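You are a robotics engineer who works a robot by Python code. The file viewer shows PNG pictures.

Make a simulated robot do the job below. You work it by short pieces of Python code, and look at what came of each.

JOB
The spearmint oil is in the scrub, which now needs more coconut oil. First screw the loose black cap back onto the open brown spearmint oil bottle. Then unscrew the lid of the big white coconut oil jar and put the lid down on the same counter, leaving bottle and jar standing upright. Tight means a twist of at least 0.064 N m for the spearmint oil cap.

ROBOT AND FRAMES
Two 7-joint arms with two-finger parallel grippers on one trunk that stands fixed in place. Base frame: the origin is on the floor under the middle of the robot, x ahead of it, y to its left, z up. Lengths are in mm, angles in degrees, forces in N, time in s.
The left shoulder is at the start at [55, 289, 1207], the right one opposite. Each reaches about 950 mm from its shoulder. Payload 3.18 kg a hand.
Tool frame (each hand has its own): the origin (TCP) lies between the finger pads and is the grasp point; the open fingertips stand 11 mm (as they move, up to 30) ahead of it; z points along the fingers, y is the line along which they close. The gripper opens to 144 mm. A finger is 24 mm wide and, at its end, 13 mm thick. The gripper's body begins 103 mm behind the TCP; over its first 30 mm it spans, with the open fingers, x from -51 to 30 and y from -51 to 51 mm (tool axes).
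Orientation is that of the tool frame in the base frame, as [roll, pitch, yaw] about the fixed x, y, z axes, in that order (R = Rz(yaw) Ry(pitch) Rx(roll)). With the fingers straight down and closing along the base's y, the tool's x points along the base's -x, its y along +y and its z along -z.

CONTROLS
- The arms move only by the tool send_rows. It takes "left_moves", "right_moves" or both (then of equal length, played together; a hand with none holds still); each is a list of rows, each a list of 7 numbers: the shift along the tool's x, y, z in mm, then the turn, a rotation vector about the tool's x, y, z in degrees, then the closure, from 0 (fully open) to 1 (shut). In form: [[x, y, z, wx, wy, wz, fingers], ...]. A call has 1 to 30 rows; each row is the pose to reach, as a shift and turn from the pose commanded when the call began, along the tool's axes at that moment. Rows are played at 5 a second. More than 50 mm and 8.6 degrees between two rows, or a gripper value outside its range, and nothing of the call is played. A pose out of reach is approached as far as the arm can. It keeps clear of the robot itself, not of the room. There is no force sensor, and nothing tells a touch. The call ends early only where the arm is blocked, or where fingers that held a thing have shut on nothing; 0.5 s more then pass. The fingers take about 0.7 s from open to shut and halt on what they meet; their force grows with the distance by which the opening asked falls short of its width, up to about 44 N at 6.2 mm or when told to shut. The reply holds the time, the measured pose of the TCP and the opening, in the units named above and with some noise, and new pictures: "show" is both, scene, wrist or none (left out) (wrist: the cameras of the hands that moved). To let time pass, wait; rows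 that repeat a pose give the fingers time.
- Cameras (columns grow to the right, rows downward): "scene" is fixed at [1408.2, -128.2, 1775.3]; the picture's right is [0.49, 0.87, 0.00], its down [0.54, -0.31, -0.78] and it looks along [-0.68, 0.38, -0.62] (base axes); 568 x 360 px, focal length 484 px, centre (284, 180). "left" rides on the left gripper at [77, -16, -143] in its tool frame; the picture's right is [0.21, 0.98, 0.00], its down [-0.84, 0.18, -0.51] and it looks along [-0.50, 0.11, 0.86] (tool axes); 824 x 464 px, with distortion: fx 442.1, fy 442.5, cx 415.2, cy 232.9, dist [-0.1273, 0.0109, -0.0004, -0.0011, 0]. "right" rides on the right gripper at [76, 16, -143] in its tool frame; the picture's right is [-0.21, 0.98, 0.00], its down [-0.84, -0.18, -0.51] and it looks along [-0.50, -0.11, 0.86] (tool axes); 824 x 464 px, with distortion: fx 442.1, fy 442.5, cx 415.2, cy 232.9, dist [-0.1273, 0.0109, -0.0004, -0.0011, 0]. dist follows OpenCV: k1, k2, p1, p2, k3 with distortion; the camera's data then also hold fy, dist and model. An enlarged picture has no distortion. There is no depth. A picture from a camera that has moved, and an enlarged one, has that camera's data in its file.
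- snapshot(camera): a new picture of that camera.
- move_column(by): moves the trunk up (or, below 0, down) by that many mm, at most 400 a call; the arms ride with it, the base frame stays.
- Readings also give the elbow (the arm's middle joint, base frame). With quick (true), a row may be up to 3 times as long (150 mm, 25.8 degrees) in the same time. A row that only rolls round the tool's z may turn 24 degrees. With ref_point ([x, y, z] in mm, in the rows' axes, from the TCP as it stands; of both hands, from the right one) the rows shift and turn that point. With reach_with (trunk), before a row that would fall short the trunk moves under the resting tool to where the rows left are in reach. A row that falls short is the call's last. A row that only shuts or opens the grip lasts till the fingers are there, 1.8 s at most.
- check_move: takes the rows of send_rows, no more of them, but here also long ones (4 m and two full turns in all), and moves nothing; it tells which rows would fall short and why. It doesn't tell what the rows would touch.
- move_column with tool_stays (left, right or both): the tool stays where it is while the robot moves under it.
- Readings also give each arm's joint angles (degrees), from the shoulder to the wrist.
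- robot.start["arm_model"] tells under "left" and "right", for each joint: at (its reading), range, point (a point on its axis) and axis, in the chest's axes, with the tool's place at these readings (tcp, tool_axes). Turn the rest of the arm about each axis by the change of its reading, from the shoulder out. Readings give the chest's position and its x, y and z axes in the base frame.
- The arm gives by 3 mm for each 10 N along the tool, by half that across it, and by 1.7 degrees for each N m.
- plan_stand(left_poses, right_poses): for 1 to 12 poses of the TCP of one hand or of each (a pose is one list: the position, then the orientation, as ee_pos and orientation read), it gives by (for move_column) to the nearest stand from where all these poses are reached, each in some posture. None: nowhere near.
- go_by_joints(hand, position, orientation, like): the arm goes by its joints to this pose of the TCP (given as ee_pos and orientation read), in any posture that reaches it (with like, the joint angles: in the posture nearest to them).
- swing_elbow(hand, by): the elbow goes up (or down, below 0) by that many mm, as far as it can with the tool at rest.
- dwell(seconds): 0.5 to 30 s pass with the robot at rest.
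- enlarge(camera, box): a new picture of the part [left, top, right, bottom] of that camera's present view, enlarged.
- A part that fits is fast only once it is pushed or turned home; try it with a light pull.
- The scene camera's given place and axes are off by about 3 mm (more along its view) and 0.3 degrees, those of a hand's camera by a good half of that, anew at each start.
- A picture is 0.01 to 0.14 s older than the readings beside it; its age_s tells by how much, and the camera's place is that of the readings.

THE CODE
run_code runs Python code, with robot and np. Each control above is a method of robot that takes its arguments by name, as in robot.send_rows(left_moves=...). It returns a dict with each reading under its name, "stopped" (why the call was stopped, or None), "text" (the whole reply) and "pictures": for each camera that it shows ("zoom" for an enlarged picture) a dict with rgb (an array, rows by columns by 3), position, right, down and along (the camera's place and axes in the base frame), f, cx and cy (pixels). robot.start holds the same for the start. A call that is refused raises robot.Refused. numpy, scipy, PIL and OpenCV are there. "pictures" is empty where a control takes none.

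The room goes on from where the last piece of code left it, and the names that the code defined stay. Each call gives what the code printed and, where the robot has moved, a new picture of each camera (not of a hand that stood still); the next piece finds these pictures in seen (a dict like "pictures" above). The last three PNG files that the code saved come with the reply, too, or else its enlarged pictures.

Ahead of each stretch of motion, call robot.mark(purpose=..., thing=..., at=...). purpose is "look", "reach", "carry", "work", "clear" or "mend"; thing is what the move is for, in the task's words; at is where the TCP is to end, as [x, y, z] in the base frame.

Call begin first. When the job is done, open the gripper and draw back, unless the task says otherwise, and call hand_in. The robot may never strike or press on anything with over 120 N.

Request:
begin()

```text
The code runs in /workdir/runs/start0.
t: 0.0
left_ee_pos: [427.1, 491.2, 1274.4]
left_orientation: [180.0, -0.1, -179.9]
left_opening: 144.0
left_joint angles: [-7.7, 125.6, 30.1, 92.3, -100.7, 131.2, 151.7]
left_elbow: [116.0, 574.8, 1424.3]
right_ee_pos: [342.1, 6.8, 1253.5]
right_orientation: [180.0, 0.0, 180.0]
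right_opening: 143.6
right_joint angles: [139.0, 10.8, -92.0, 97.5, -78.7, 111.0, -129.7]
right_elbow: [299.7, -324.8, 1475.3]
trunk travel left (down, up): [-287.0, 83.0]
chest position: [34.3, -0.9, 1206.6]
chest axes: [[0.9998, -0.0002, -0.0216], [0.0002, 1.0, 0.0], [0.0216, 0.0, 0.9998]]
at 0 s; pictures: scene, right, left
```

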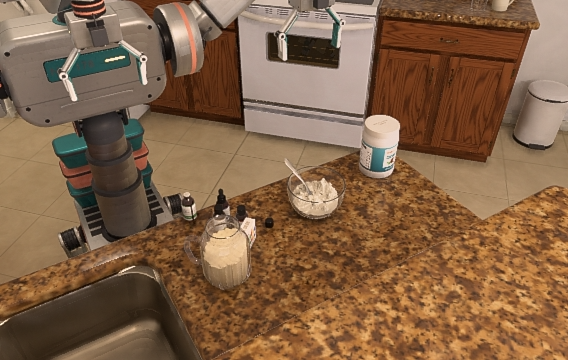

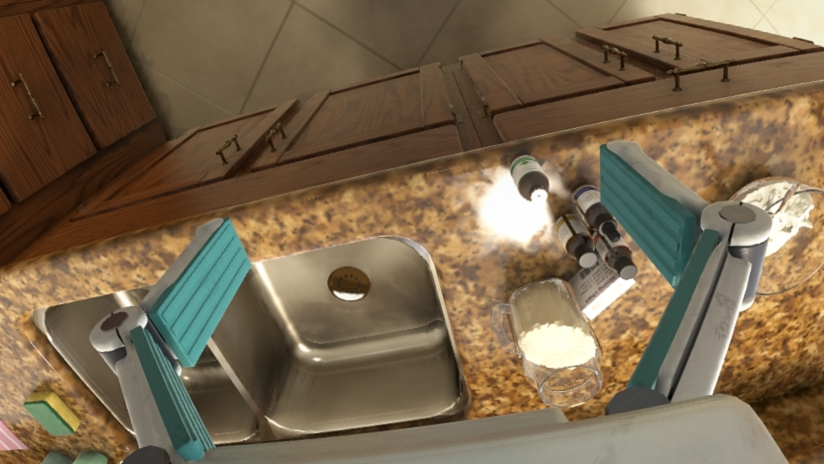

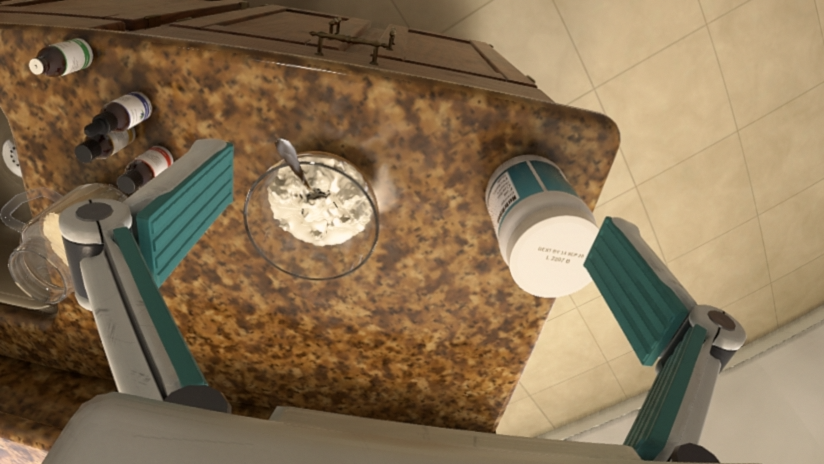

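```python
import json, pprint
from PIL import Image
s=robot.start
print(s.keys())
pprint.pprint(s['arm_model'])
for k,p in s['pictures'].items():
    print(k,{a:(b if a!='rgb' else b.shape) for a,b in p.items()})
r=robot.enlarge(camera='scene',box=[160,160,300,270])
r=robot.enlarge(camera='scene',box=[320,100,440,200])
r=robot.enlarge(camera='left',box=[0,10,240,220])
```

```text
dict_keys(['stopped', 'text', 't', 'left_ee_pos', 'left_orientation', 'left_opening', 'left_joint angles', 'left_elbow', 'right_ee_pos', 'right_orientation', 'right_opening', 'right_joint angles', 'right_elbow', 'trunk travel left (down, up)', 'chest position', 'chest axes', 'pictures', 'arm_model'])
{'left': {'at': [-7.75, 125.56, 30.06, 92.28, -100.74, 131.24, 151.66],
          'axis': [[0.0, -1.0, 0.0],
                   [0.9909, 0.0, -0.1348],
                   [-0.0784, -0.8135, -0.5762],
                   [0.4014, 0.5033, -0.7652],
                   [-0.9087, 0.3235, -0.2639],
                   [-0.4217, 0.7623, 0.4911],
                   [-0.0217, 0.0001, 0.9998]],
          'point': [[20.0, 215.6, 0.0],
                    [20.0, 288.6, 0.0],
                    [28.6, 377.4, 62.9],
                    [77.1, 575.6, 218.7],
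                    [178.4, 565.9, 265.5],
                    [386.0, 492.0, 325.8],
                    [387.2, 492.0, 270.8]],
          'range': [[-66.0, 170.0],
                    [-23.0, 147.0],
                    [-147.0, 147.0],
                    [2.0, 144.0],
                    [-164.0, 164.0],
                    [-164.0, 164.0],
                    [-172.0, 172.0]],
          'slides': [False, False, False, False, False, False, False],
          'tcp': [391.4, 491.9, 74.8],
          'tool_axes': [[-0.9998, 0.0001, -0.0217],
                        [0.0001, 1.0, -0.0001],
                        [0.0217, -0.0001, -0.9998]]},
 'right': {'at': [138.96, 10.81, -92.02, 97.51, -78.7, 111.02, -129.74],
           'axis': [[0.0, -1.0, 0.0],
                    [0.7542, 0.0, -0.6566],
                    [0.645, -0.1876, 0.7408],
                    [-0.7494, 0.0346, 0.6612],
                    [0.0641, 0.9977, 0.0204],
                    [-0.6547, 0.5539, -0.5143],
                    [0.0217, 0.0003, -0.9998]],
           'point': [[20.0, -215.6, 0.0],
                     [20.0, -288.6, 0.0],
                     [90.4, -309.1, 80.9],
                     [259.5, -326.2, 273.4],
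                     [287.0, -220.7, 299.0],
                     [301.6, 7.3, 303.7],
                     [302.8, 7.3, 248.7]],
           'range': [[-66.0, 170.0],
                     [-23.0, 147.0],
                     [-147.0, 147.0],
                     [2.0, 144.0],
                     [-164.0, 164.0],
                     [-164.0, 164.0],
                     [-172.0, 172.0]],
           'slides': [False, False, False, False, False, False, False],
           'tcp': [307.1, 7.3, 52.7],
           'tool_axes': [[-0.9998, 0.0003, -0.0217],
                         [0.0003, 1.0, 0.0003],
                         [0.0217, 0.0003, -0.9998]]}}
scene {'position': array([1408.2, -128.2, 1775.3]), 'right': array([0.491 , 0.8712, 0.    ]), 'down': array([ 0.5445, -0.3069, -0.7806]), 'along': array([-0.6801,  0.3833, -0.625 ]), 'f': 483.5, 'cx': 284.0, 'cy': 180.0, 'age_s': 0.024, 'rgb': (360, 568, 3)}
right {'position': array([ 266.1,   24.8, 1396.2]), 'right': array([ 2.090e-01,  9.779e-01, -3.000e-04]), 'down': array([ 0.8423, -0.1799,  0.5081]), 'along': array([ 0.4968, -0.1065, -0.8613]), 'f': 442.1, 'cx': 415.2, 'cy': 232.9, 'fy': 442.5, 'dist': array([-0.1273,  0.0109, -0.0004, -0.0011,  0.    ]), 'model': 'radial', 'age_s': 0.025, 'rgb': (464, 824, 3)}
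left {'position': array([ 350.8,  476.2, 1416.3]), 'right': array([-2.089e-01,  9.780e-01,  9.000e-04]), 'down': array([0.8425, 0.1795, 0.508 ]), 'along': array([ 0.4967,  0.1069, -0.8614]), 'f': 442.1, 'cx': 415.2, 'cy': 232.9, 'fy': 442.5, 'dist': array([-0.1273,  0.0109, -0.0004, -0.0011,  0.    ]), 'model': 'radial', 'age_s': 0.043, 'rgb': (464, 824, 3)}
at 0 s; pictures: 002_zoom.png, 003_zoom.png, 004_zoom.png
```

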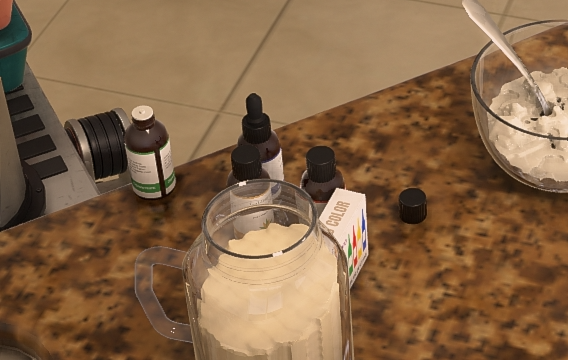

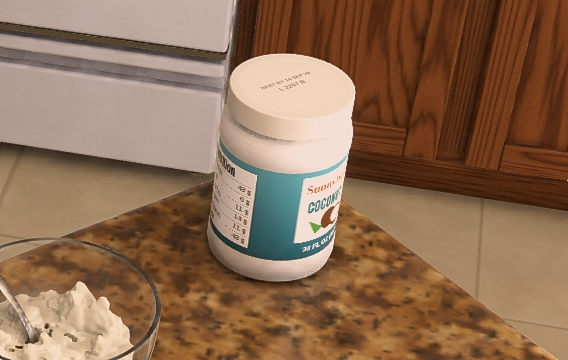

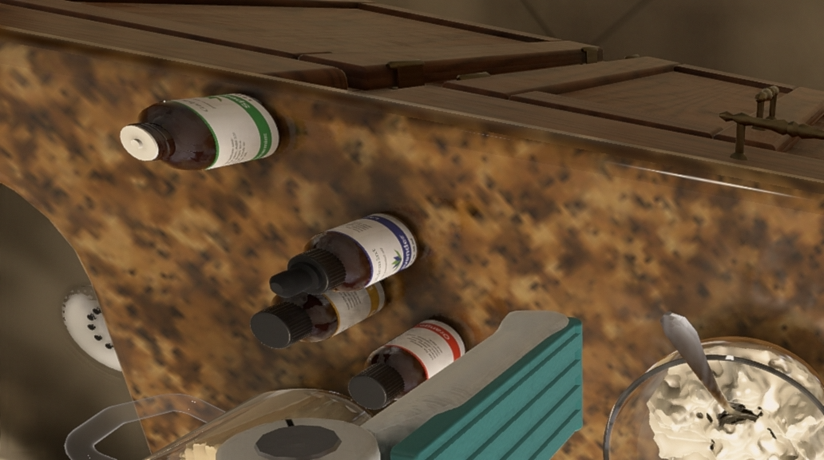

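```python
import cv2
from scipy.spatial.transform import Rotation as Rot
np.set_printoptions(precision=2,suppress=True,linewidth=150)
def ray(p,uv):
    u,v=uv
    if 'dist' in p and p['dist'] is not None:
        K=np.array([[p['f'],0,p['cx']],[0,p.get('fy',p['f']),p['cy']],[0,0,1]])
        x,y=cv2.undistortPointsIter(np.array([[[u,v]]],float),K,np.array(p['dist'],float),None,None,(3,100,1e-9))[0,0]
    else:
        x=(u-p['cx'])/p['f'];y=(v-p['cy'])/p.get('fy',p['f'])
    d=np.array(p['along'])+x*np.array(p['right'])+y*np.array(p['down'])
    return np.array(p['position'],float),d/np.linalg.norm(d)
def proj(p,X):
    X=np.atleast_2d(np.array(X,float))-np.array(p['position'])
    x=X@p['right']/(X@p['along']);y=X@p['down']/(X@p['along'])
    if 'dist' in p and p['dist'] is not None:
        k1,k2,p1,p2,k3=p['dist'];r2=x*x+y*y;c=1+k1*r2+k2*r2*r2+k3*r2**3
        x,y=x*c+2*p1*x*y+p2*(r2+2*x*x),y*c+p1*(r2+2*y*y)+2*p2*x*y
    return np.stack([p['cx']+p['f']*x,p['cy']+p.get('fy',p['f'])*y],1).squeeze()
def tri(*obs):
    A=np.zeros((3,3));b=np.zeros(3);rs=[ray(p,uv) for p,uv in obs]
    for o,d in rs:
        M=np.eye(3)-np.outer(d,d);A+=M;b+=M@o
    X=np.linalg.solve(A,b)
    return X,[round(float(np.linalg.norm(np.cross(X-o,d))),2) for o,d in rs]
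def atz(p,uv,z):
    o,d=ray(p,uv);return o+d*(z-o[2])/d[2]
def zoom(cam,box):
    return robot.enlarge(camera=cam,box=[int(round(b)) for b in box])['pictures']['zoom']
def save(p,name,scale=1):
    im=Image.fromarray(p['rgb'] if isinstance(p,dict) else p)
    if scale!=1: im=im.resize((int(im.width*scale),int(im.height*scale)),Image.BICUBIC)
    im.save(name)
zs_b=zoom('scene',[150,180,244,240])
zl_b=zoom('left',[0,20,137,97])
zr_b=zoom('right',[465,140,602,217])
for z in (zs_b,zl_b,zr_b): print({a:(b if a!='rgb' else b.shape) for a,b in z.items()})
save(zs_b,'a.png',1.5);save(zl_b,'b.png');save(zr_b,'c.png')
```

```text
{'position': array([1408.2, -128.2, 1775.3]), 'right': array([0.49, 0.87, 0.  ]), 'down': array([ 0.54, -0.31, -0.78]), 'along': array([-0.68,  0.38, -0.62]), 'f': 2901.1, 'cx': 806.0, 'cy': 0.0, 'age_s': 0.024, 'rgb': (360, 568, 3)}
{'position': array([ 350.8,  476.2, 1416.3]), 'right': array([-0.21,  0.98,  0.  ]), 'down': array([0.84, 0.18, 0.51]), 'along': array([ 0.5 ,  0.11, -0.86]), 'f': 1775.0, 'cx': 2019.2, 'cy': 1039.1, 'age_s': 0.043, 'rgb': (460, 824, 3)}
{'position': array([ 266.1,   24.8, 1396.2]), 'right': array([ 0.21,  0.98, -0.  ]), 'down': array([ 0.84, -0.18,  0.51]), 'along': array([ 0.5 , -0.11, -0.86]), 'f': 2548.8, 'cx': -287.6, 'cy': 551.5, 'age_s': 0.025, 'rgb': (460, 824, 3)}
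at 0 s; pictures: a.png, b.png, c.png
```

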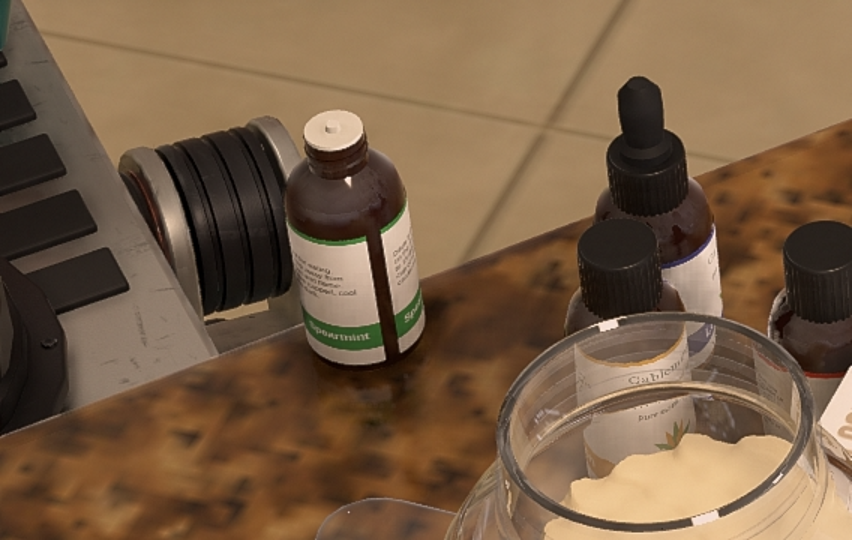

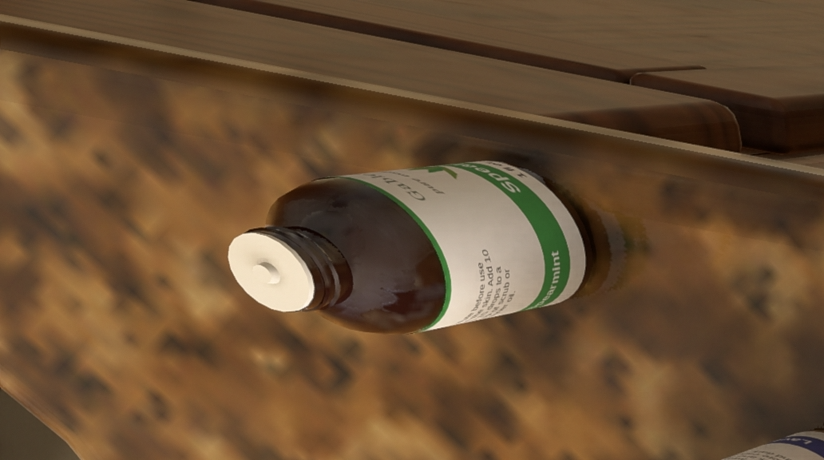

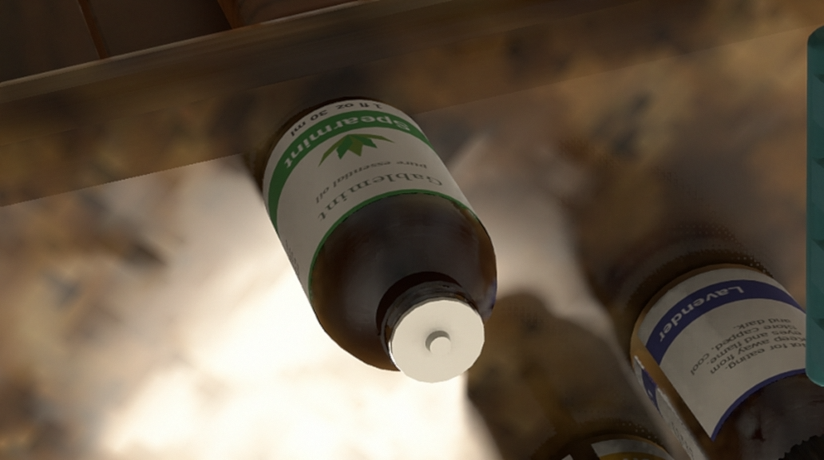

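```python
bt,e=tri((zs_b,(333.5/1.5,131/1.5)),(zl_b,(271,271.5)),(zr_b,(436.5,340)));print(bt,e)
for z,w in ((zs_b,59/1.5),(zr_b,95)):
    print('neck dia',w*((bt-z['position'])@z['along'])/z['f'])
zs_c=zoom('scene',[222,192,316,252])
zs_j=zoom('scene',[325,110,435,180])
zl_j=zoom('left',[420,140,700,305])
save(zs_c,'a.png',1.5);save(zs_j,'b.png',1.5);save(zl_j,'c.png')
```

```text
[484.52 110.   990.58] [2.53, 1.3, 1.56]
neck dia 16.40462140865025
neck dia 16.727838347184562
at 0 s; pictures: a.png, b.png, c.png
```

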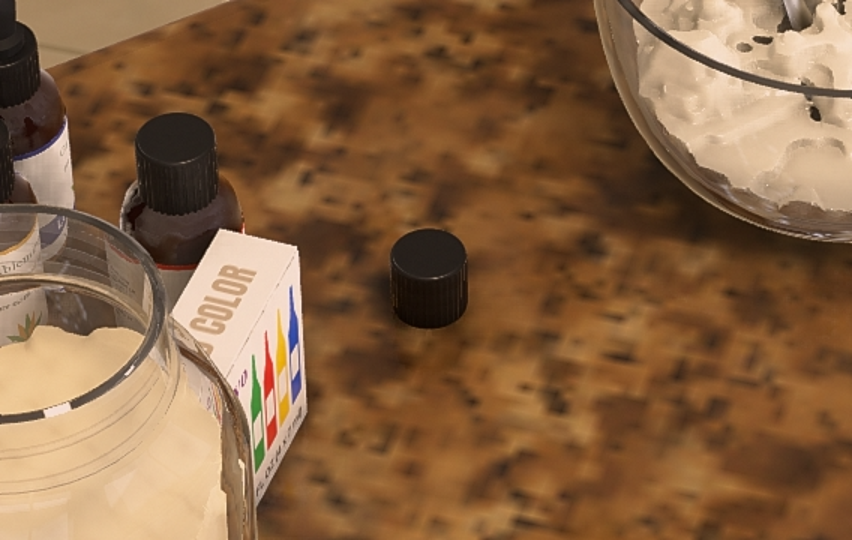

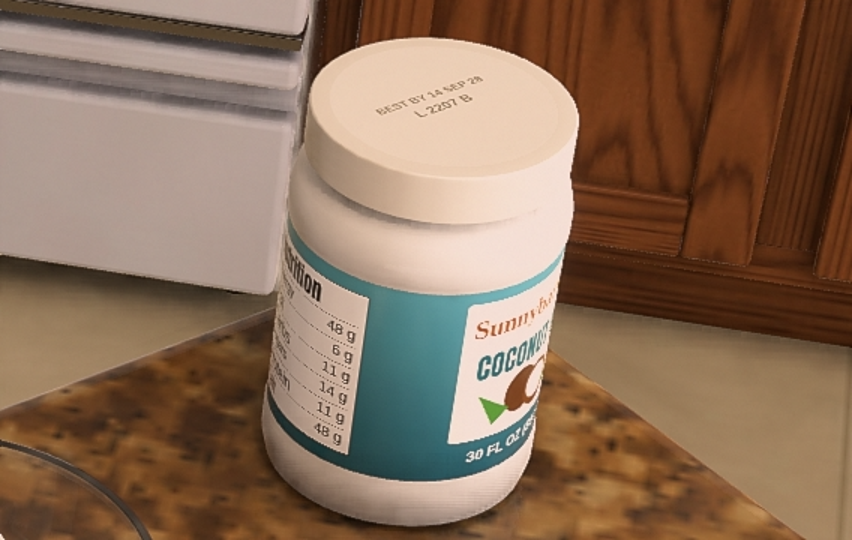

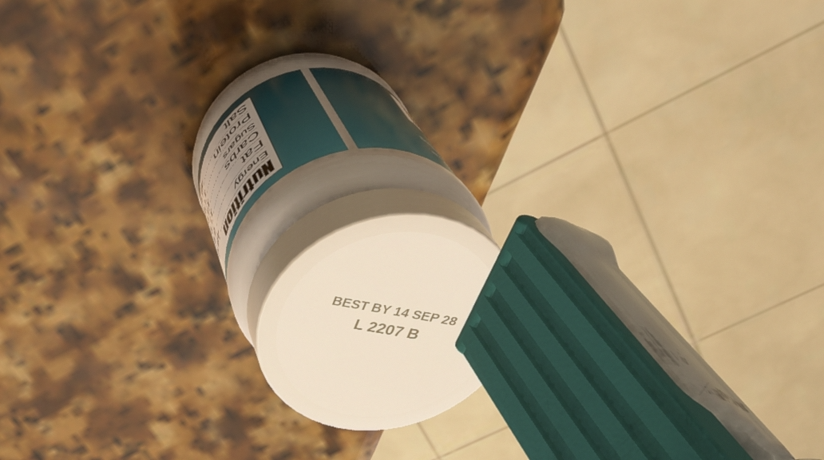

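```python
from scipy.optimize import least_squares
from PIL import ImageDraw
print(tri((zs_j,(377/1.5,113/1.5)),(zl_j,(333,301))), tri((zs_j,(471/1.5,97/1.5)),(zl_j,(418,335))))
def circ(c,r,n=90):
    a=np.linspace(0,2*np.pi,n);return np.array(c)+np.stack([r*np.cos(a),r*np.sin(a),0*a],1)
def fitc(p,pts,z):
    P=np.array([atz(p,q,z)[:2] for q in pts])
    f=least_squares(lambda x:np.linalg.norm(P-x[:2],axis=1)-x[2],[*P.mean(0),20])
    return f.x,np.abs(f.fun).max()
def overlay(p,cs,name,scale=1):
    im=Image.fromarray(p['rgb']);im=im.resize((int(im.width*scale),int(im.height*scale)),Image.BICUBIC);d=ImageDraw.Draw(im)
    for c,r in cs:
        q=proj(p,circ(c,r))*scale;d.line([tuple(x) for x in q],fill=(0,255,0),width=1)
    im.save(name)
lid_s=np.array([(308,100),(330,62),(420,37),(520,58),(578,115),(545,160),(460,177),(360,155)])/1.5
lid_l=[(257,345),(285,272),(350,225),(420,212),(490,240),(290,408),(360,430),(430,418),(470,392)]
for z in (1055,1060,1065,1070,1075): print(z,fitc(zs_j,lid_s,z),fitc(zl_j,lid_l,z))
# bottle base
bs=np.array([(308,345),(330,364),(360,369),(395,362),(420,340)])/1.5
br=[(265,165),(290,115),(340,95),(385,100)]
bl=[(545,172),(580,212),(596,255),(580,295)]
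for z in (905,910,915,920,925): print(z,fitc(zs_b,bs,z),fitc(zr_b,br,z),fitc(zl_b,bl,z))
```

```text
(array([ 545.96,  638.71, 1066.08]), [0.73, 0.73]) (array([ 553.7 ,  674.67, 1065.81]), [0.82, 0.82])
1055 (array([539.72, 675.38,  47.58]), np.float64(0.7669569609161329)) (array([558.87, 667.16,  48.91]), np.float64(0.8637691513833161))
1060 (array([545.75, 669.8 ,  47.25]), np.float64(0.7616330894358541)) (array([555.99, 664.51,  48.23]), np.float64(0.8518155231647953))
1065 (array([551.78, 664.22,  46.92]), np.float64(0.7563092176670736)) (array([553.11, 661.87,  47.56]), np.float64(0.8398618953244394))
1070 (array([557.81, 658.65,  46.59]), np.float64(0.7509853457458391)) (array([550.23, 659.23,  46.88]), np.float64(0.8279082667872046))
1075 (array([563.84, 653.07,  46.26]), np.float64(0.7456614744257095)) (array([547.35, 656.59,  46.2 ]), np.float64(0.815954638566545))
905 (array([474.11, 115.38,  17.27]), np.float64(0.342821525962556)) (array([486.38, 109.54,  15.71]), np.float64(0.3545524679945036)) (array([486.02, 101.43,  18.66]), np.float64(0.23688355680994988))
910 (array([479.48, 113.98,  17.17]), np.float64(0.34085196635618686)) (array([484.14, 108.67,  15.55]), np.float64(0.35094342420524605)) (array([484.7 , 105.1 ,  18.48]), np.float64(0.23456707354779383))
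915 (array([484.84, 112.58,  17.07]), np.float64(0.3388824066024796)) (array([481.89, 107.81,  15.39]), np.float64(0.34733438039286213)) (array([483.38, 108.76,  18.29]), np.float64(0.23225059134543713))
920 (array([490.21, 111.18,  16.97]), np.float64(0.336912846940411)) (array([479.65, 106.95,  15.23]), np.float64(0.3437253365693351)) (array([482.06, 112.43,  18.11]), np.float64(0.22993410811013248))
925 (array([495.58, 109.78,  16.87]), np.float64(0.3349432872413942)) (array([477.41, 106.09,  15.07]), np.float64(0.340116293004451)) (array([480.74, 116.09,  17.93]), np.float64(0.22761762476771707))
at 0 s; pictures: none, as the robot has not moved
```

```python
Z0=914
cb=np.array([(392,305),(405,322),(430,328),(455,321),(467,303)])/1.5
ct=np.array([(390,256),(402,236),(430,228),(457,236),(468,256),(455,274),(428,280),(402,273)])/1.5
print(fitc(zs_c,cb,Z0))
for z in (928,930,932,934): print(z,fitc(zs_c,ct,z))
S=s['pictures']['scene'];L=s['pictures']['left'];R=s['pictures']['right']
def topview(p,z,x0=350,x1=950,y0=-100,y1=850,k=1.2):
    ys=np.arange(y1,y0,-1/k);xs=np.arange(x1,x0,-1/k)
    Y,X=np.meshgrid(ys,xs)
    q=proj(p,np.stack([X.ravel(),Y.ravel(),np.full(X.size,z)],1)).astype(np.float32)-.5
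    im=cv2.remap(p['rgb'],q[:,0].reshape(X.shape),q[:,1].reshape(X.shape),cv2.INTER_CUBIC)
    im=Image.fromarray(im);d=ImageDraw.Draw(im)
    for x in range(int(np.ceil(x0/100))*100,x1,100): d.line([(0,(x1-x)*k),(im.width,(x1-x)*k)],fill=(0,255,255));d.text((2,(x1-x)*k),str(x))
    for y in range(int(np.ceil(y0/100))*100,y1,100): d.line([((y1-y)*k,0),((y1-y)*k,im.height)],fill=(0,255,255));d.text(((y1-y)*k+2,2),str(y))
    return im
topview(S,Z0).save('a.png')
zr_o=zoom('right',[470,160,740,420]);save(zr_o,'b.png')
zs_o=zoom('scene',[165,180,305,295]);save(zs_o,'c.png',2)
jb=np.array([(264,440),(290,490),(340,517),(410,527),(480,512),(525,470)])/1.5
print(fitc(zs_j,jb,Z0+5))
```

```text
(array([614.48, 276.39,  10.67]), np.float64(0.07067703322502616))
928 (array([610.36, 278.76,  10.82]), np.float64(0.2797992838315544))
930 (array([612.25, 277.8 ,  10.8 ]), np.float64(0.2791388346745922))
932 (array([614.13, 276.84,  10.77]), np.float64(0.27847838554982296))
934 (array([616.01, 275.88,  10.75]), np.float64(0.2778179363756301))
(array([558.88, 658.04,  49.04]), np.float64(1.1803295228644899))
at 0 s; pictures: a.png, b.png, c.png
```

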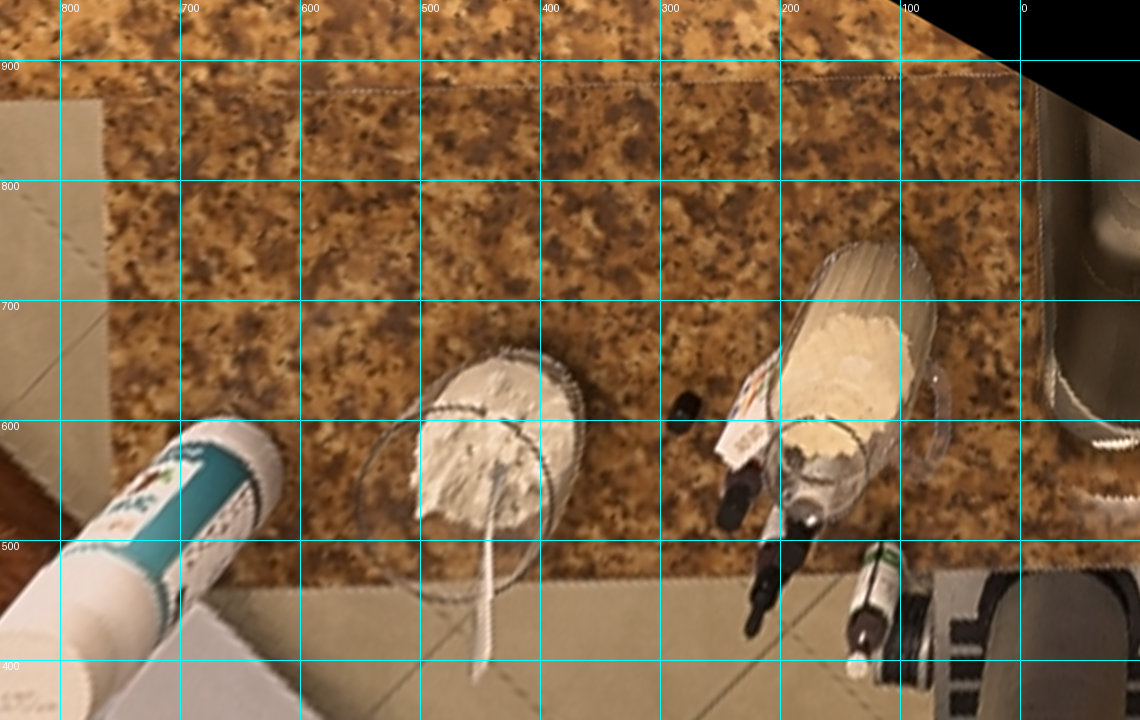

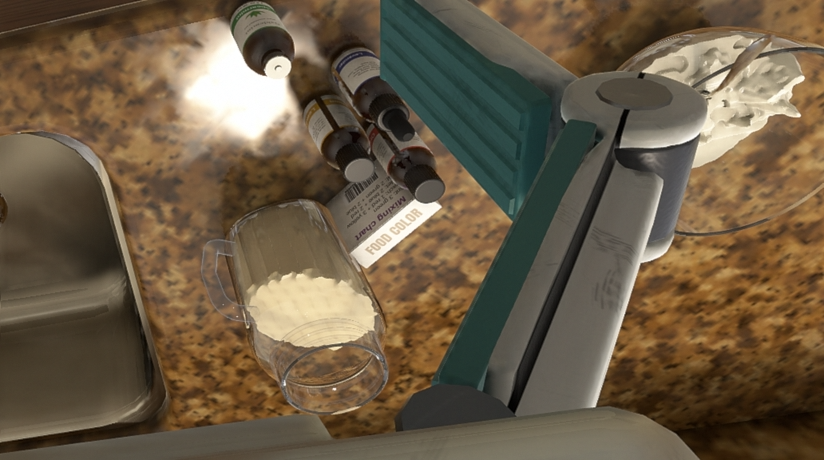

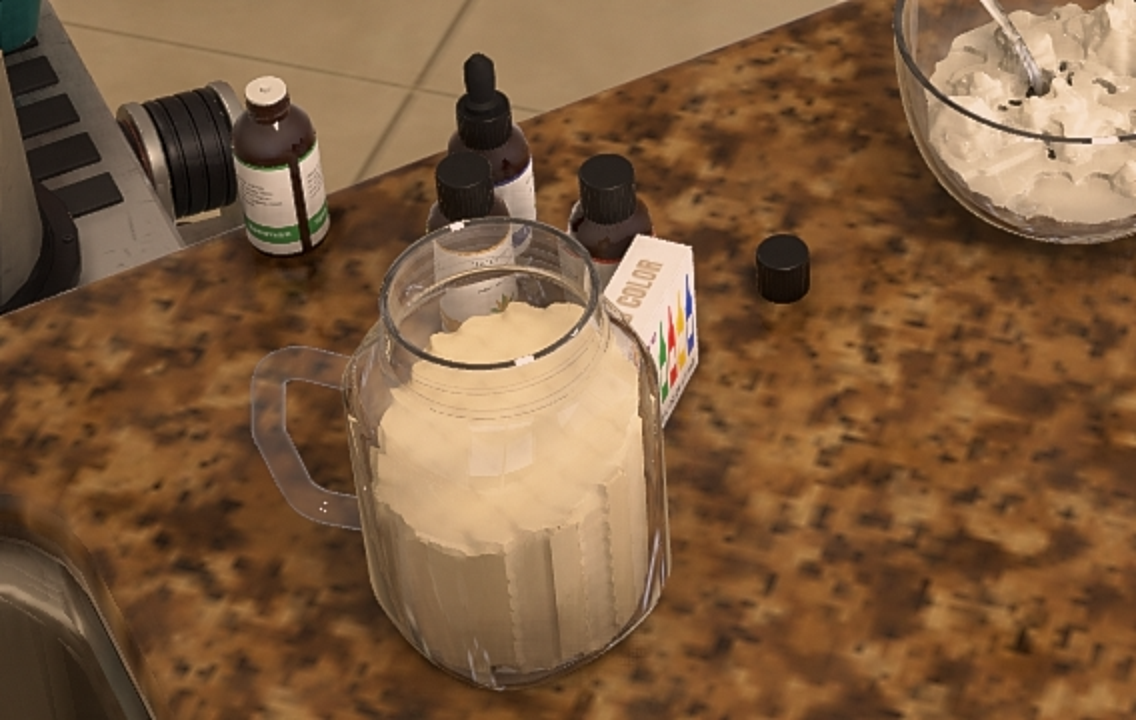

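```python
h=lambda *a:np.array(a)/2
print('dropper',tri((zs_o,h(479,60)),(zr_o,(407,133))))
print('yellow',tri((zs_o,h(464,168)),(zr_o,(358,170))))
print('red',tri((zs_o,h(606,171)),(zr_o,(430,190))))
print('box c1',tri((zs_o,h(638,235)),(zr_o,(429,191))))
print('box c2',tri((zs_o,h(692,246)),(zr_o,(441,206))))
for q in [(429,191),(441,206),(364,268),(352,253)]: print(atz(zr_o,q,985))
print('mug top',tri((zs_o,h(490,292)),(zr_o,(334,378))))
zl_w=zoom('left',[200,120,420,290]);save(zl_w,'a.png')
zs_w=zoom('scene',[270,150,370,225]);save(zs_w,'b.png',1.5)
```

```text
dropper (array([ 536.3 ,  183.05, 1013.28]), [1.88, 1.88])
yellow (array([572.67, 158.72, 995.22]), [2.44, 2.44])
red (array([600.51, 206.92, 994.83]), [1.4, 1.4])
box c1 (array([617.72, 213.08, 974.22]), [0.81, 0.81])
box c2 (array([634.67, 225.41, 974.28]), [1.96, 1.96])
[609.   209.14 985.  ]
[624.64 218.2  985.  ]
[673.67 163.   985.  ]
[656.42 154.19 985.  ]
mug top (array([ 702.14,  118.73, 1058.23]), [1.75, 1.75])
at 0 s; pictures: a.png, b.png
```

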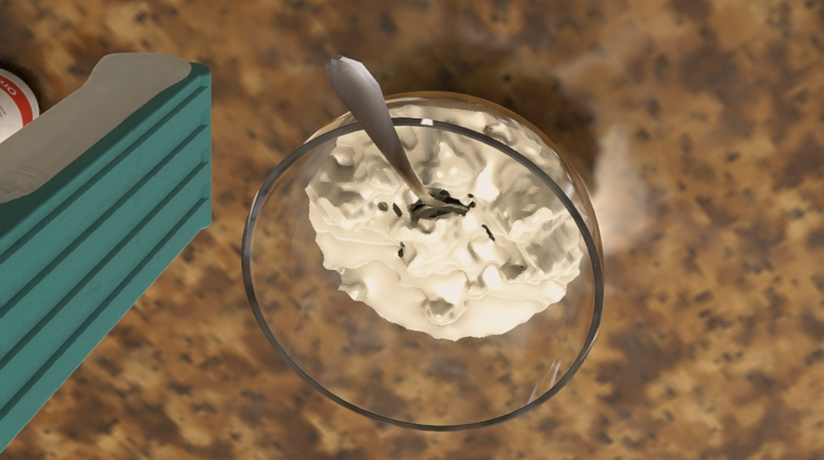

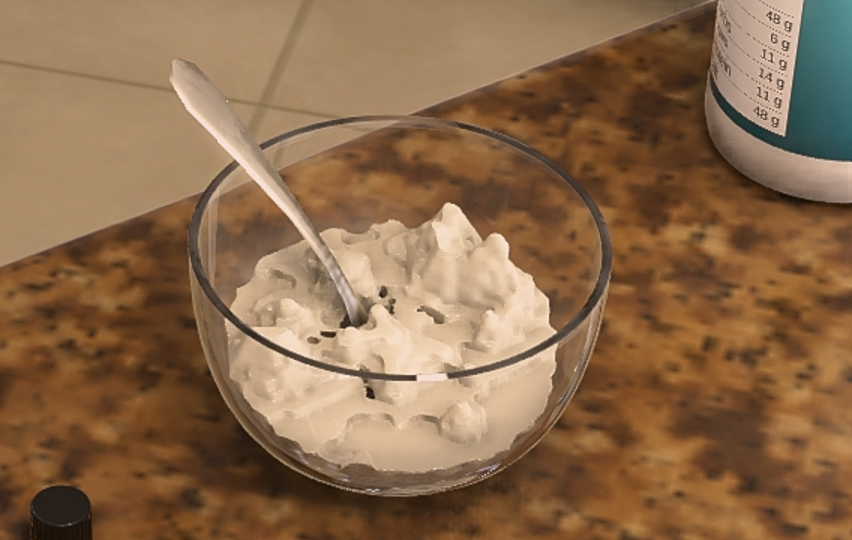

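```python
print('spoon',tri((zs_w,(178/1.5,64/1.5)),(zl_w,(335,58))))
ws=np.array([(192,240),(260,147),(390,118),(530,152),(608,250),(550,342),(430,378),(280,350)])/1.5
wl=[(245,260),(300,152),(420,121),(540,170),(600,285),(550,395),(440,428),(310,378)]
for z in (990,1000,1010): print(z,fitc(zs_w,ws,z),fitc(zl_w,wl,z))
# counter height by texture
def ortho(p,z,x0,x1,y0,y1,k=1):
    ys=np.arange(y1,y0,-1/k);xs=np.arange(x1,x0,-1/k);Y,X=np.meshgrid(ys,xs)
    q=proj(p,np.stack([X.ravel(),Y.ravel(),np.full(X.size,z)],1)).astype(np.float32)-.5
    return cv2.remap(p['rgb'],q[:,0].reshape(X.shape),q[:,1].reshape(X.shape),cv2.INTER_CUBIC)
def match(p1,p2,z,x0,x1,y0,y1,m=15,k=2):
    a=ortho(p1,z,x0-m,x1+m,y0-m,y1+m,k).mean(2).astype(np.float32);b=ortho(p2,z,x0,x1,y0,y1,k).mean(2).astype(np.float32)
    a-=cv2.GaussianBlur(a,(0,0),15);b-=cv2.GaussianBlur(b,(0,0),15)
    c=cv2.matchTemplate(a,b,cv2.TM_CCOEFF_NORMED);i,j=np.unravel_index(c.argmax(),c.shape)
    return -(i/k-m),-(j/k-m),round(float(c.max()),2)
for z in (908,911,914,917,920): print(z,match(S,L,z,680,770,270,380),match(S,L,z,485,540,260,340),match(S,L,z,650,780,520,640))
print('edge right cam',[atz(zr_b,q,Z0) for q in [(0,205),(245,153),(0,100),(400,18)]])
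print('edge left cam',[atz(zl_b,q,Z0) for q in [(0,30),(824,168),(0,55),(824,235)]])
print('edge scene',[atz(zs_b,np.array(q)/1.5,Z0) for q in [(0,436),(220,355),(440,272),(850,120)]])
g1=zoom('scene',[30,0,190,110]);g2=zoom('scene',[255,0,365,70]);save(g1,'a.png',1.5);save(g2,'b.png',1.5)
```

```text
spoon (array([ 508.09,  380.72, 1019.12]), [2.71, 2.71])
990 (array([607.46, 418.44,  73.81]), np.float64(0.5939666504115877)) (array([611.01, 413.97,  74.64]), np.float64(0.6265654537254477))
1000 (array([617.66, 411.48,  72.87]), np.float64(0.5864030862554728)) (array([604.9 , 415.43,  72.89]), np.float64(0.6118676949899253))
1010 (array([627.86, 404.52,  71.93]), np.float64(0.5788395236102275)) (array([598.8 , 416.89,  71.13]), np.float64(0.5971699362887506))
908 (np.float64(-5.5), np.float64(5.5), 0.73) (np.float64(-4.0), np.float64(6.5), 0.95) (np.float64(-5.0), np.float64(3.5), 0.93)
911 (np.float64(-1.0), np.float64(3.0), 0.76) (np.float64(0.5), np.float64(4.0), 0.95) (np.float64(-0.5), np.float64(2.0), 0.94)
914 (np.float64(3.5), np.float64(0.5), 0.78) (np.float64(4.5), np.float64(1.0), 0.95) (np.float64(4.5), np.float64(-0.0), 0.94)
917 (np.float64(8.0), np.float64(-2.0), 0.79) (np.float64(8.5), np.float64(-1.5), 0.95) (np.float64(9.0), np.float64(-2.0), 0.95)
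920 (np.float64(12.5), np.float64(-4.5), 0.81) (np.float64(12.5), np.float64(-4.0), 0.95) (np.float64(13.5), np.float64(-4.0), 0.95)
edge right cam [array([476.45,  39.47, 914.  ]), array([475.62,  89.36, 914.  ]), array([454.24,  42.9 , 914.  ]), array([453.89, 121.95, 914.  ])]
edge left cam [array([462.22,  -7.11, 914.  ]), array([452.  , 187.05, 914.  ]), array([468.13,  -9.02, 914.  ]), array([468.4 , 185.09, 914.  ])]
edge scene [array([474.94,   7.15, 914.  ]), array([473.62,  72.24, 914.  ]), array([471.43, 140.45, 914.  ]), array([468.21, 275.41, 914.  ])]
at 0 s; pictures: a.png, b.png
```

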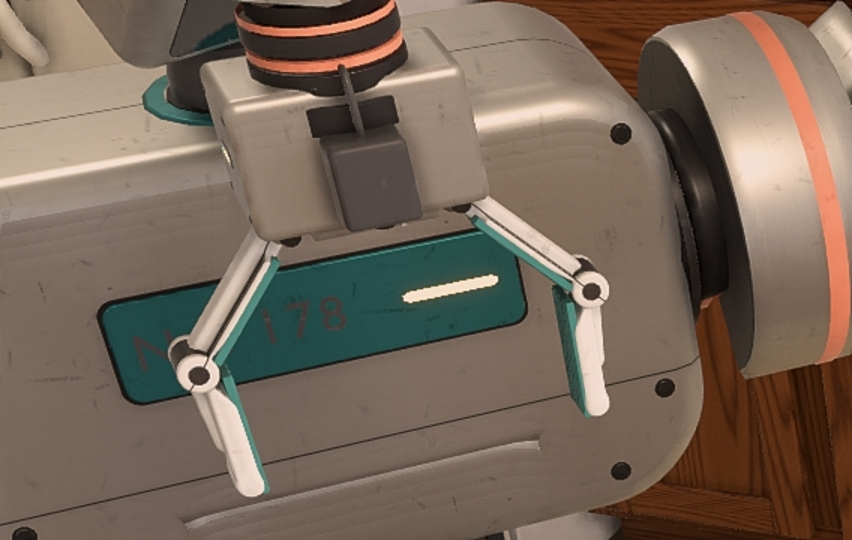

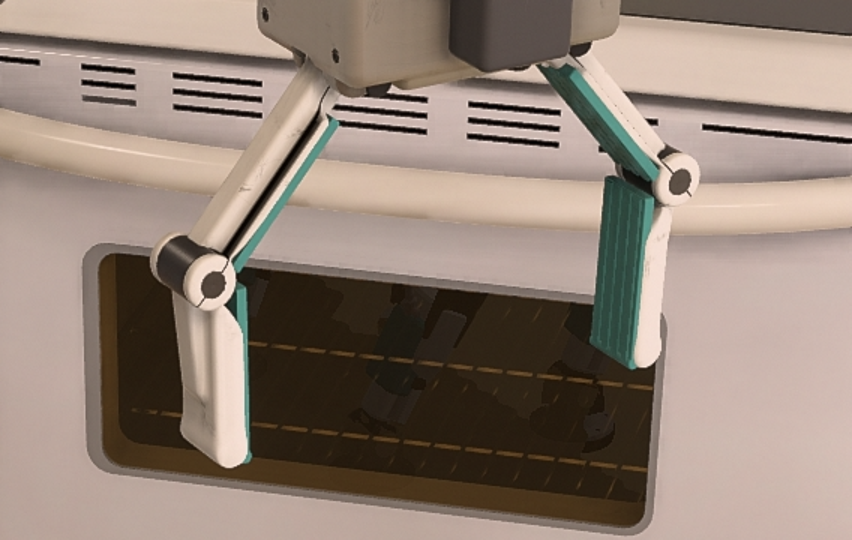

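```python
def RR(o): return Rot.from_euler('xyz',o,degrees=True).as_matrix()
def EU(Rm): return Rot.from_matrix(Rm).as_euler('xyz',degrees=True)
def pose(r,h): return np.array(r[h+'_ee_pos'],float),RR(r[h+'_orientation'])
def intool(r,h,X):
    p,Rm=pose(r,h);return Rm.T@(np.array(X)-p)
for a,b in [((213,286),(94,211)),((680,181),(720,319))]:
    # knuckle axis: the two cameras see opposite ends
    for cam,q,x in ((g2,np.array(a)/1.5,-13),(L,b,13)):
        o,d=ray(cam,q);p,Rm=pose(s,'left');o=Rm.T@(o-p);d=Rm.T@d;print(o+d*(x-o[0])/d[0])
for q in [(233,143),(233,193),(607,217),(584,264),(156,288),(645,366)]:
    o,d=ray(L,q);p,Rm=pose(s,'left');o=Rm.T@(o-p);d=Rm.T@d;y=72*np.sign(q[0]-415);print('pad',o+d*(y-o[1])/d[1])
AM=s['arm_model']
def fk(h,q,r):
    m=AM[h];T=np.eye(4);pts=[]
    for i in range(7):
        a=np.array(m['axis'][i]);a=a/np.linalg.norm(a);c=np.array(m['point'][i])
        pts.append(T[:3,:3]@c+T[:3,3])
        Ri=Rot.from_rotvec(a*np.radians(q[i]-m['at'][i])).as_matrix()
        Ti=np.eye(4);Ti[:3,:3]=Ri;Ti[:3,3]=c-Ri@c;T=T@Ti
    C=np.array(r['chest axes']).T;c0=np.array(r['chest position'])
    p=C@(T[:3,:3]@np.array(m['tcp'])+T[:3,3])+c0
    return p,C@T[:3,:3]@np.array(m['tool_axes']).T,[C@x+c0 for x in pts]
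for hh in ('left','right'):
    p,Rm,pts=fk(hh,s[hh+'_joint angles'],s);print(p,EU(Rm),pts[3])
import inspect
print([ (n,str(inspect.signature(getattr(robot,n)))) for n in dir(robot) if not n.startswith('_') and callable(getattr(robot,n)) and n!='Refused'])
```

```text
[-13.   -78.33 -48.1 ]
[ 13.   -83.93 -50.1 ]
[-13.    96.29 -48.42]
[ 13.    91.61 -49.91]
pad [  8.64 -72.    18.32]
pad [-13.42 -72.    19.  ]
pad [15.73 72.    0.84]
pad [-6.41 72.    1.22]
pad [-12.45 -72.   -45.71]
pad [ -4.46  72.   -54.89]
[ 427.37  490.54 1273.53] [179.98   0.1  179.95] [ 116.06  574.52 1423.86]
[ 342.42    6.52 1252.95] [179.96   0.06 179.96] [ 299.4  -327.09 1474.52]
[]
at 0 s; pictures: none, as the robot has not moved
```

```python
save(L,'a.png',2);save(R,'b.png',2)
for hh,P in (('left',L),('right',R)):
    p,Rm=pose(s,hh);print(hh,Rm.T@(P['position']-p),Rm.T@P['right'],Rm.T@P['down'],Rm.T@P['along'])
```

```text
left [  76.57  -14.87 -141.77] [ 0.21  0.98 -0.  ] [-0.84  0.18 -0.51] [-0.5   0.11  0.86]
right [  76.    18.  -142.7] [-0.21  0.98  0.  ] [-0.84 -0.18 -0.51] [-0.5  -0.11  0.86]
at 0 s; pictures: a.png, b.png
```

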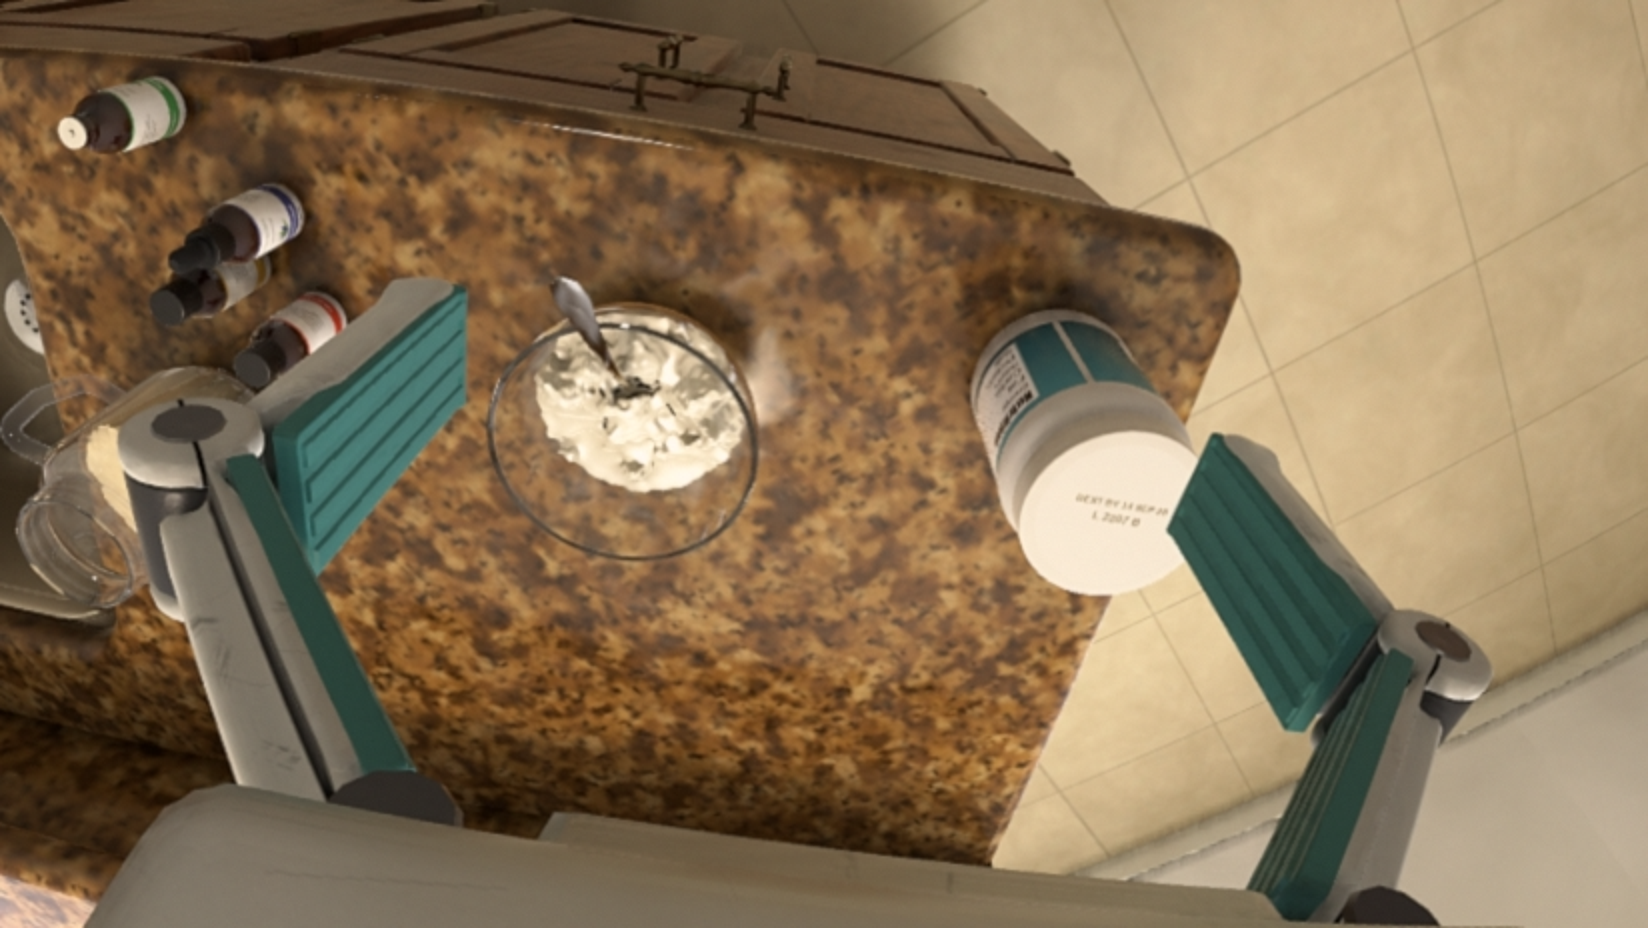

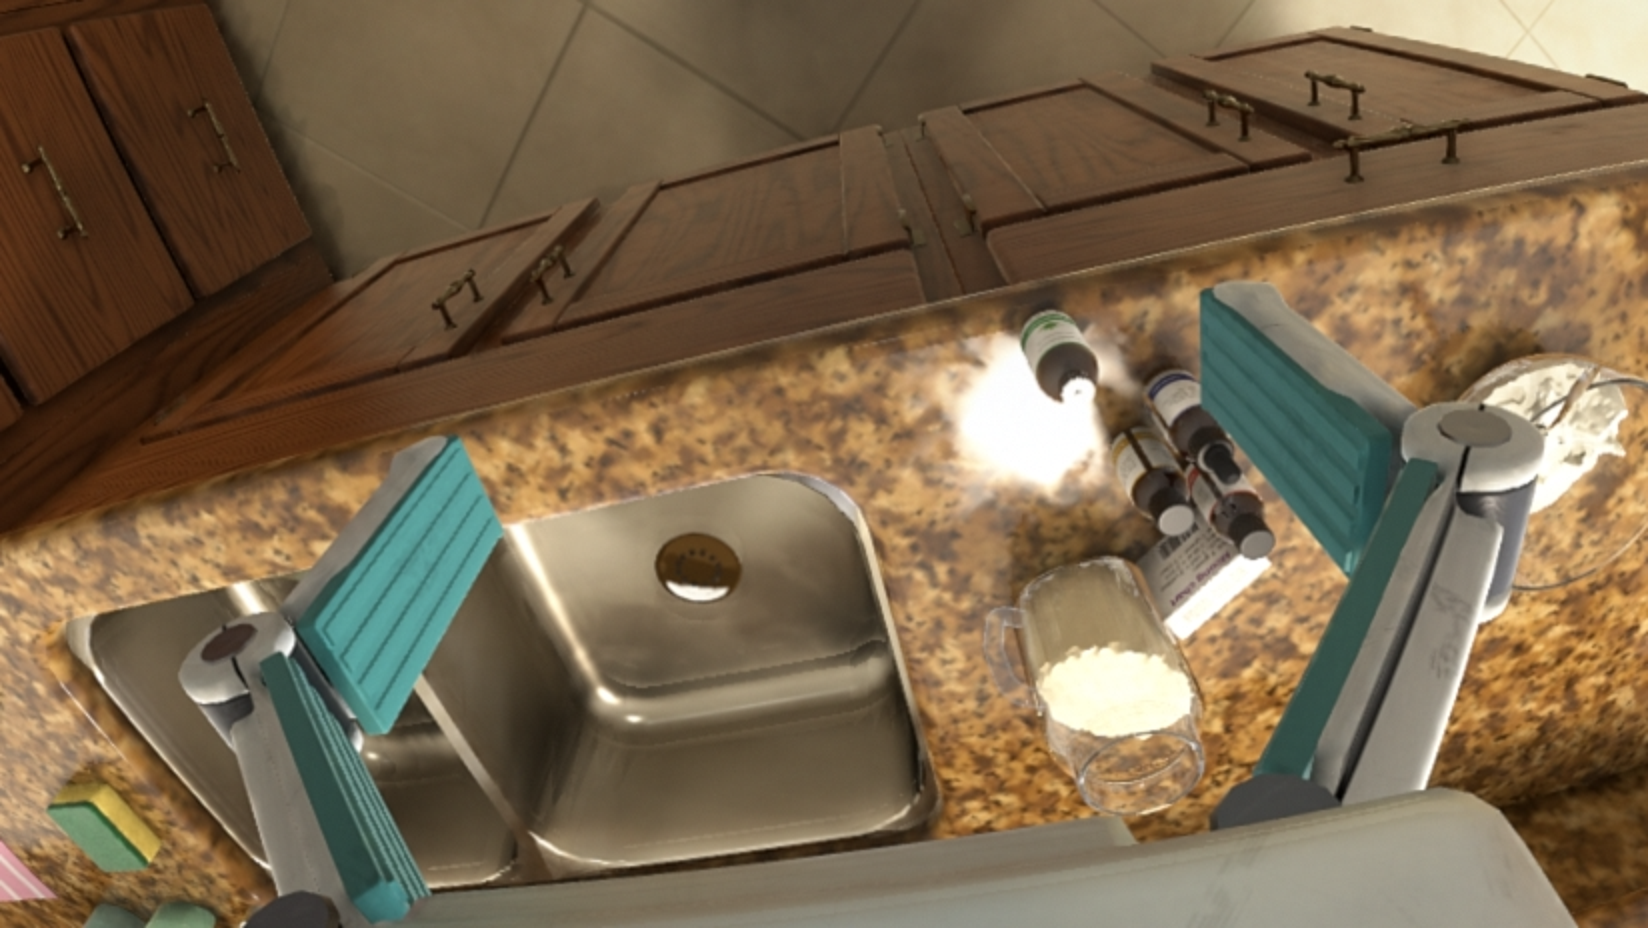

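```python
from scipy.interpolate import CubicSpline, PchipInterpolator
from scipy.spatial.transform import Slerp
def Rz(a): return Rot.from_euler('z',a,degrees=True).as_matrix()
DOWN=np.array([[-1.,0,0],[0,1,0],[0,0,-1]])
def down(yaw): return Rz(yaw)@DOWN
def side(az,tilt): return Rz(az)@Rot.from_euler('y',-(90-tilt),degrees=True).as_matrix()@DOWN
def clo(w): return float(np.clip(1-w/144,0,1))
q=robot.snapshot(camera='scene');print(q.keys());print(q['text'])
def campose(cam,n=12):
    ps=[robot.snapshot(camera=cam)['pictures'][cam] for _ in range(n)]
    return np.mean([p['position'] for p in ps],0),np.std([p['position'] for p in ps],0)
print(campose('left'),campose('right'))
CMD={hh:[*pose(s,hh),0.0] for hh in ('left','right')}
def ease(t): return t*t*(3-2*t)
def bez(P,t):
    P=[np.array(p,float) for p in P]
    while len(P)>1: P=[a+(b-a)*t for a,b in zip(P[:-1],P[1:])]
    return P[0]
def traj(hh,pts,R1=None,g=None,n=10,rspan=(0,1),gspan=(0,1),start=None):
    p0,R0,g0=start or CMD[hh];R1=R0 if R1 is None else R1;g=g0 if g is None else g
    w=Rot.from_matrix(R0.T@R1).as_rotvec();out=[]
    for i in range(1,n+1):
        t=i/n;tr=ease(np.clip((t-rspan[0])/(rspan[1]-rspan[0]),0,1));tg=np.clip((t-gspan[0])/(gspan[1]-gspan[0]),0,1)
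        out.append([bez([p0]+list(pts),ease(t)),R0@Rot.from_rotvec(w*tr).as_matrix(),float(g0+(g-g0)*tg)])
    return out
def rows(hh,T):
    p0,R0,_=CMD[hh]
    return [[*map(float,R0.T@(p-p0)),*map(float,Rot.from_matrix(R0.T@Rm).as_rotvec(degrees=True)),float(g)] for p,Rm,g in T]
def kw(l,r):
    k={}
    if l is not None:k['left_moves']=rows('left',l)
    if r is not None:k['right_moves']=rows('right',r)
    return k
def check(l=None,r=None): print(robot.check_move(**kw(l,r))['text'])
LOG=[]
def go(l=None,r=None,**k):
    global last
    last=robot.send_rows(**kw(l,r),**k);LOG.append(last)
    for hh,T in (('left',l),('right',r)):
        if T is not None: CMD[hh]=list(T[-1])
    print(last['text'])
    for hh in CMD:
        p,Rm=pose(last,hh);print(hh,'err',p-CMD[hh][0],Rot.from_matrix(Rm@CMD[hh][1].T).as_rotvec(degrees=True))
    return last
CAP=np.array([612.,277,914]);BOT=np.array([484.,109,914])
RB=side(45,25)
TL=traj('left',[[590,300,1230],[612,277,1030]],down(-75),clo(55),n=17)
pre=BOT+[0,0,32]-RB[:,2]*85
TR=traj('right',[pre-RB[:,2]*60+[0,0,40],pre],RB,clo(75),n=17)
check(TL,TR)
print(robot.plan_stand(right_poses=[[553,662,990,*map(float,EU(side(62,5)))]])['text'])
print(robot.plan_stand(right_poses=[[525,280,1070,*map(float,EU(down(0)))]])['text'])
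print(robot.plan_stand(right_poses=[[450,200,1155,*map(float,EU(down(0)))]],left_poses=[[450,200,1070,*map(float,EU(side(-40,10)))],[553,662,985,*map(float,EU(side(5,10)))]])['text'])
```

```text
dict_keys(['stopped', 'text', 'taken', 'pictures'])
taken
(array([ 350.8,  476.2, 1416.3]), array([0., 0., 0.])) (array([ 266.1,   24.8, 1396.2]), array([0., 0., 0.]))
right hand would fall short: row 12, 13, 14, 15, 16, 17 (row 12: joint 5 at its end (1 is at the shoulder); short by 8.0 mm and 3.0 degrees; another posture of the arm reaches the last pose; with reach_with the robot looks for a place from which the rows are in reach)
by: None
by: None
by: None
at 0 s; pictures: scene
```

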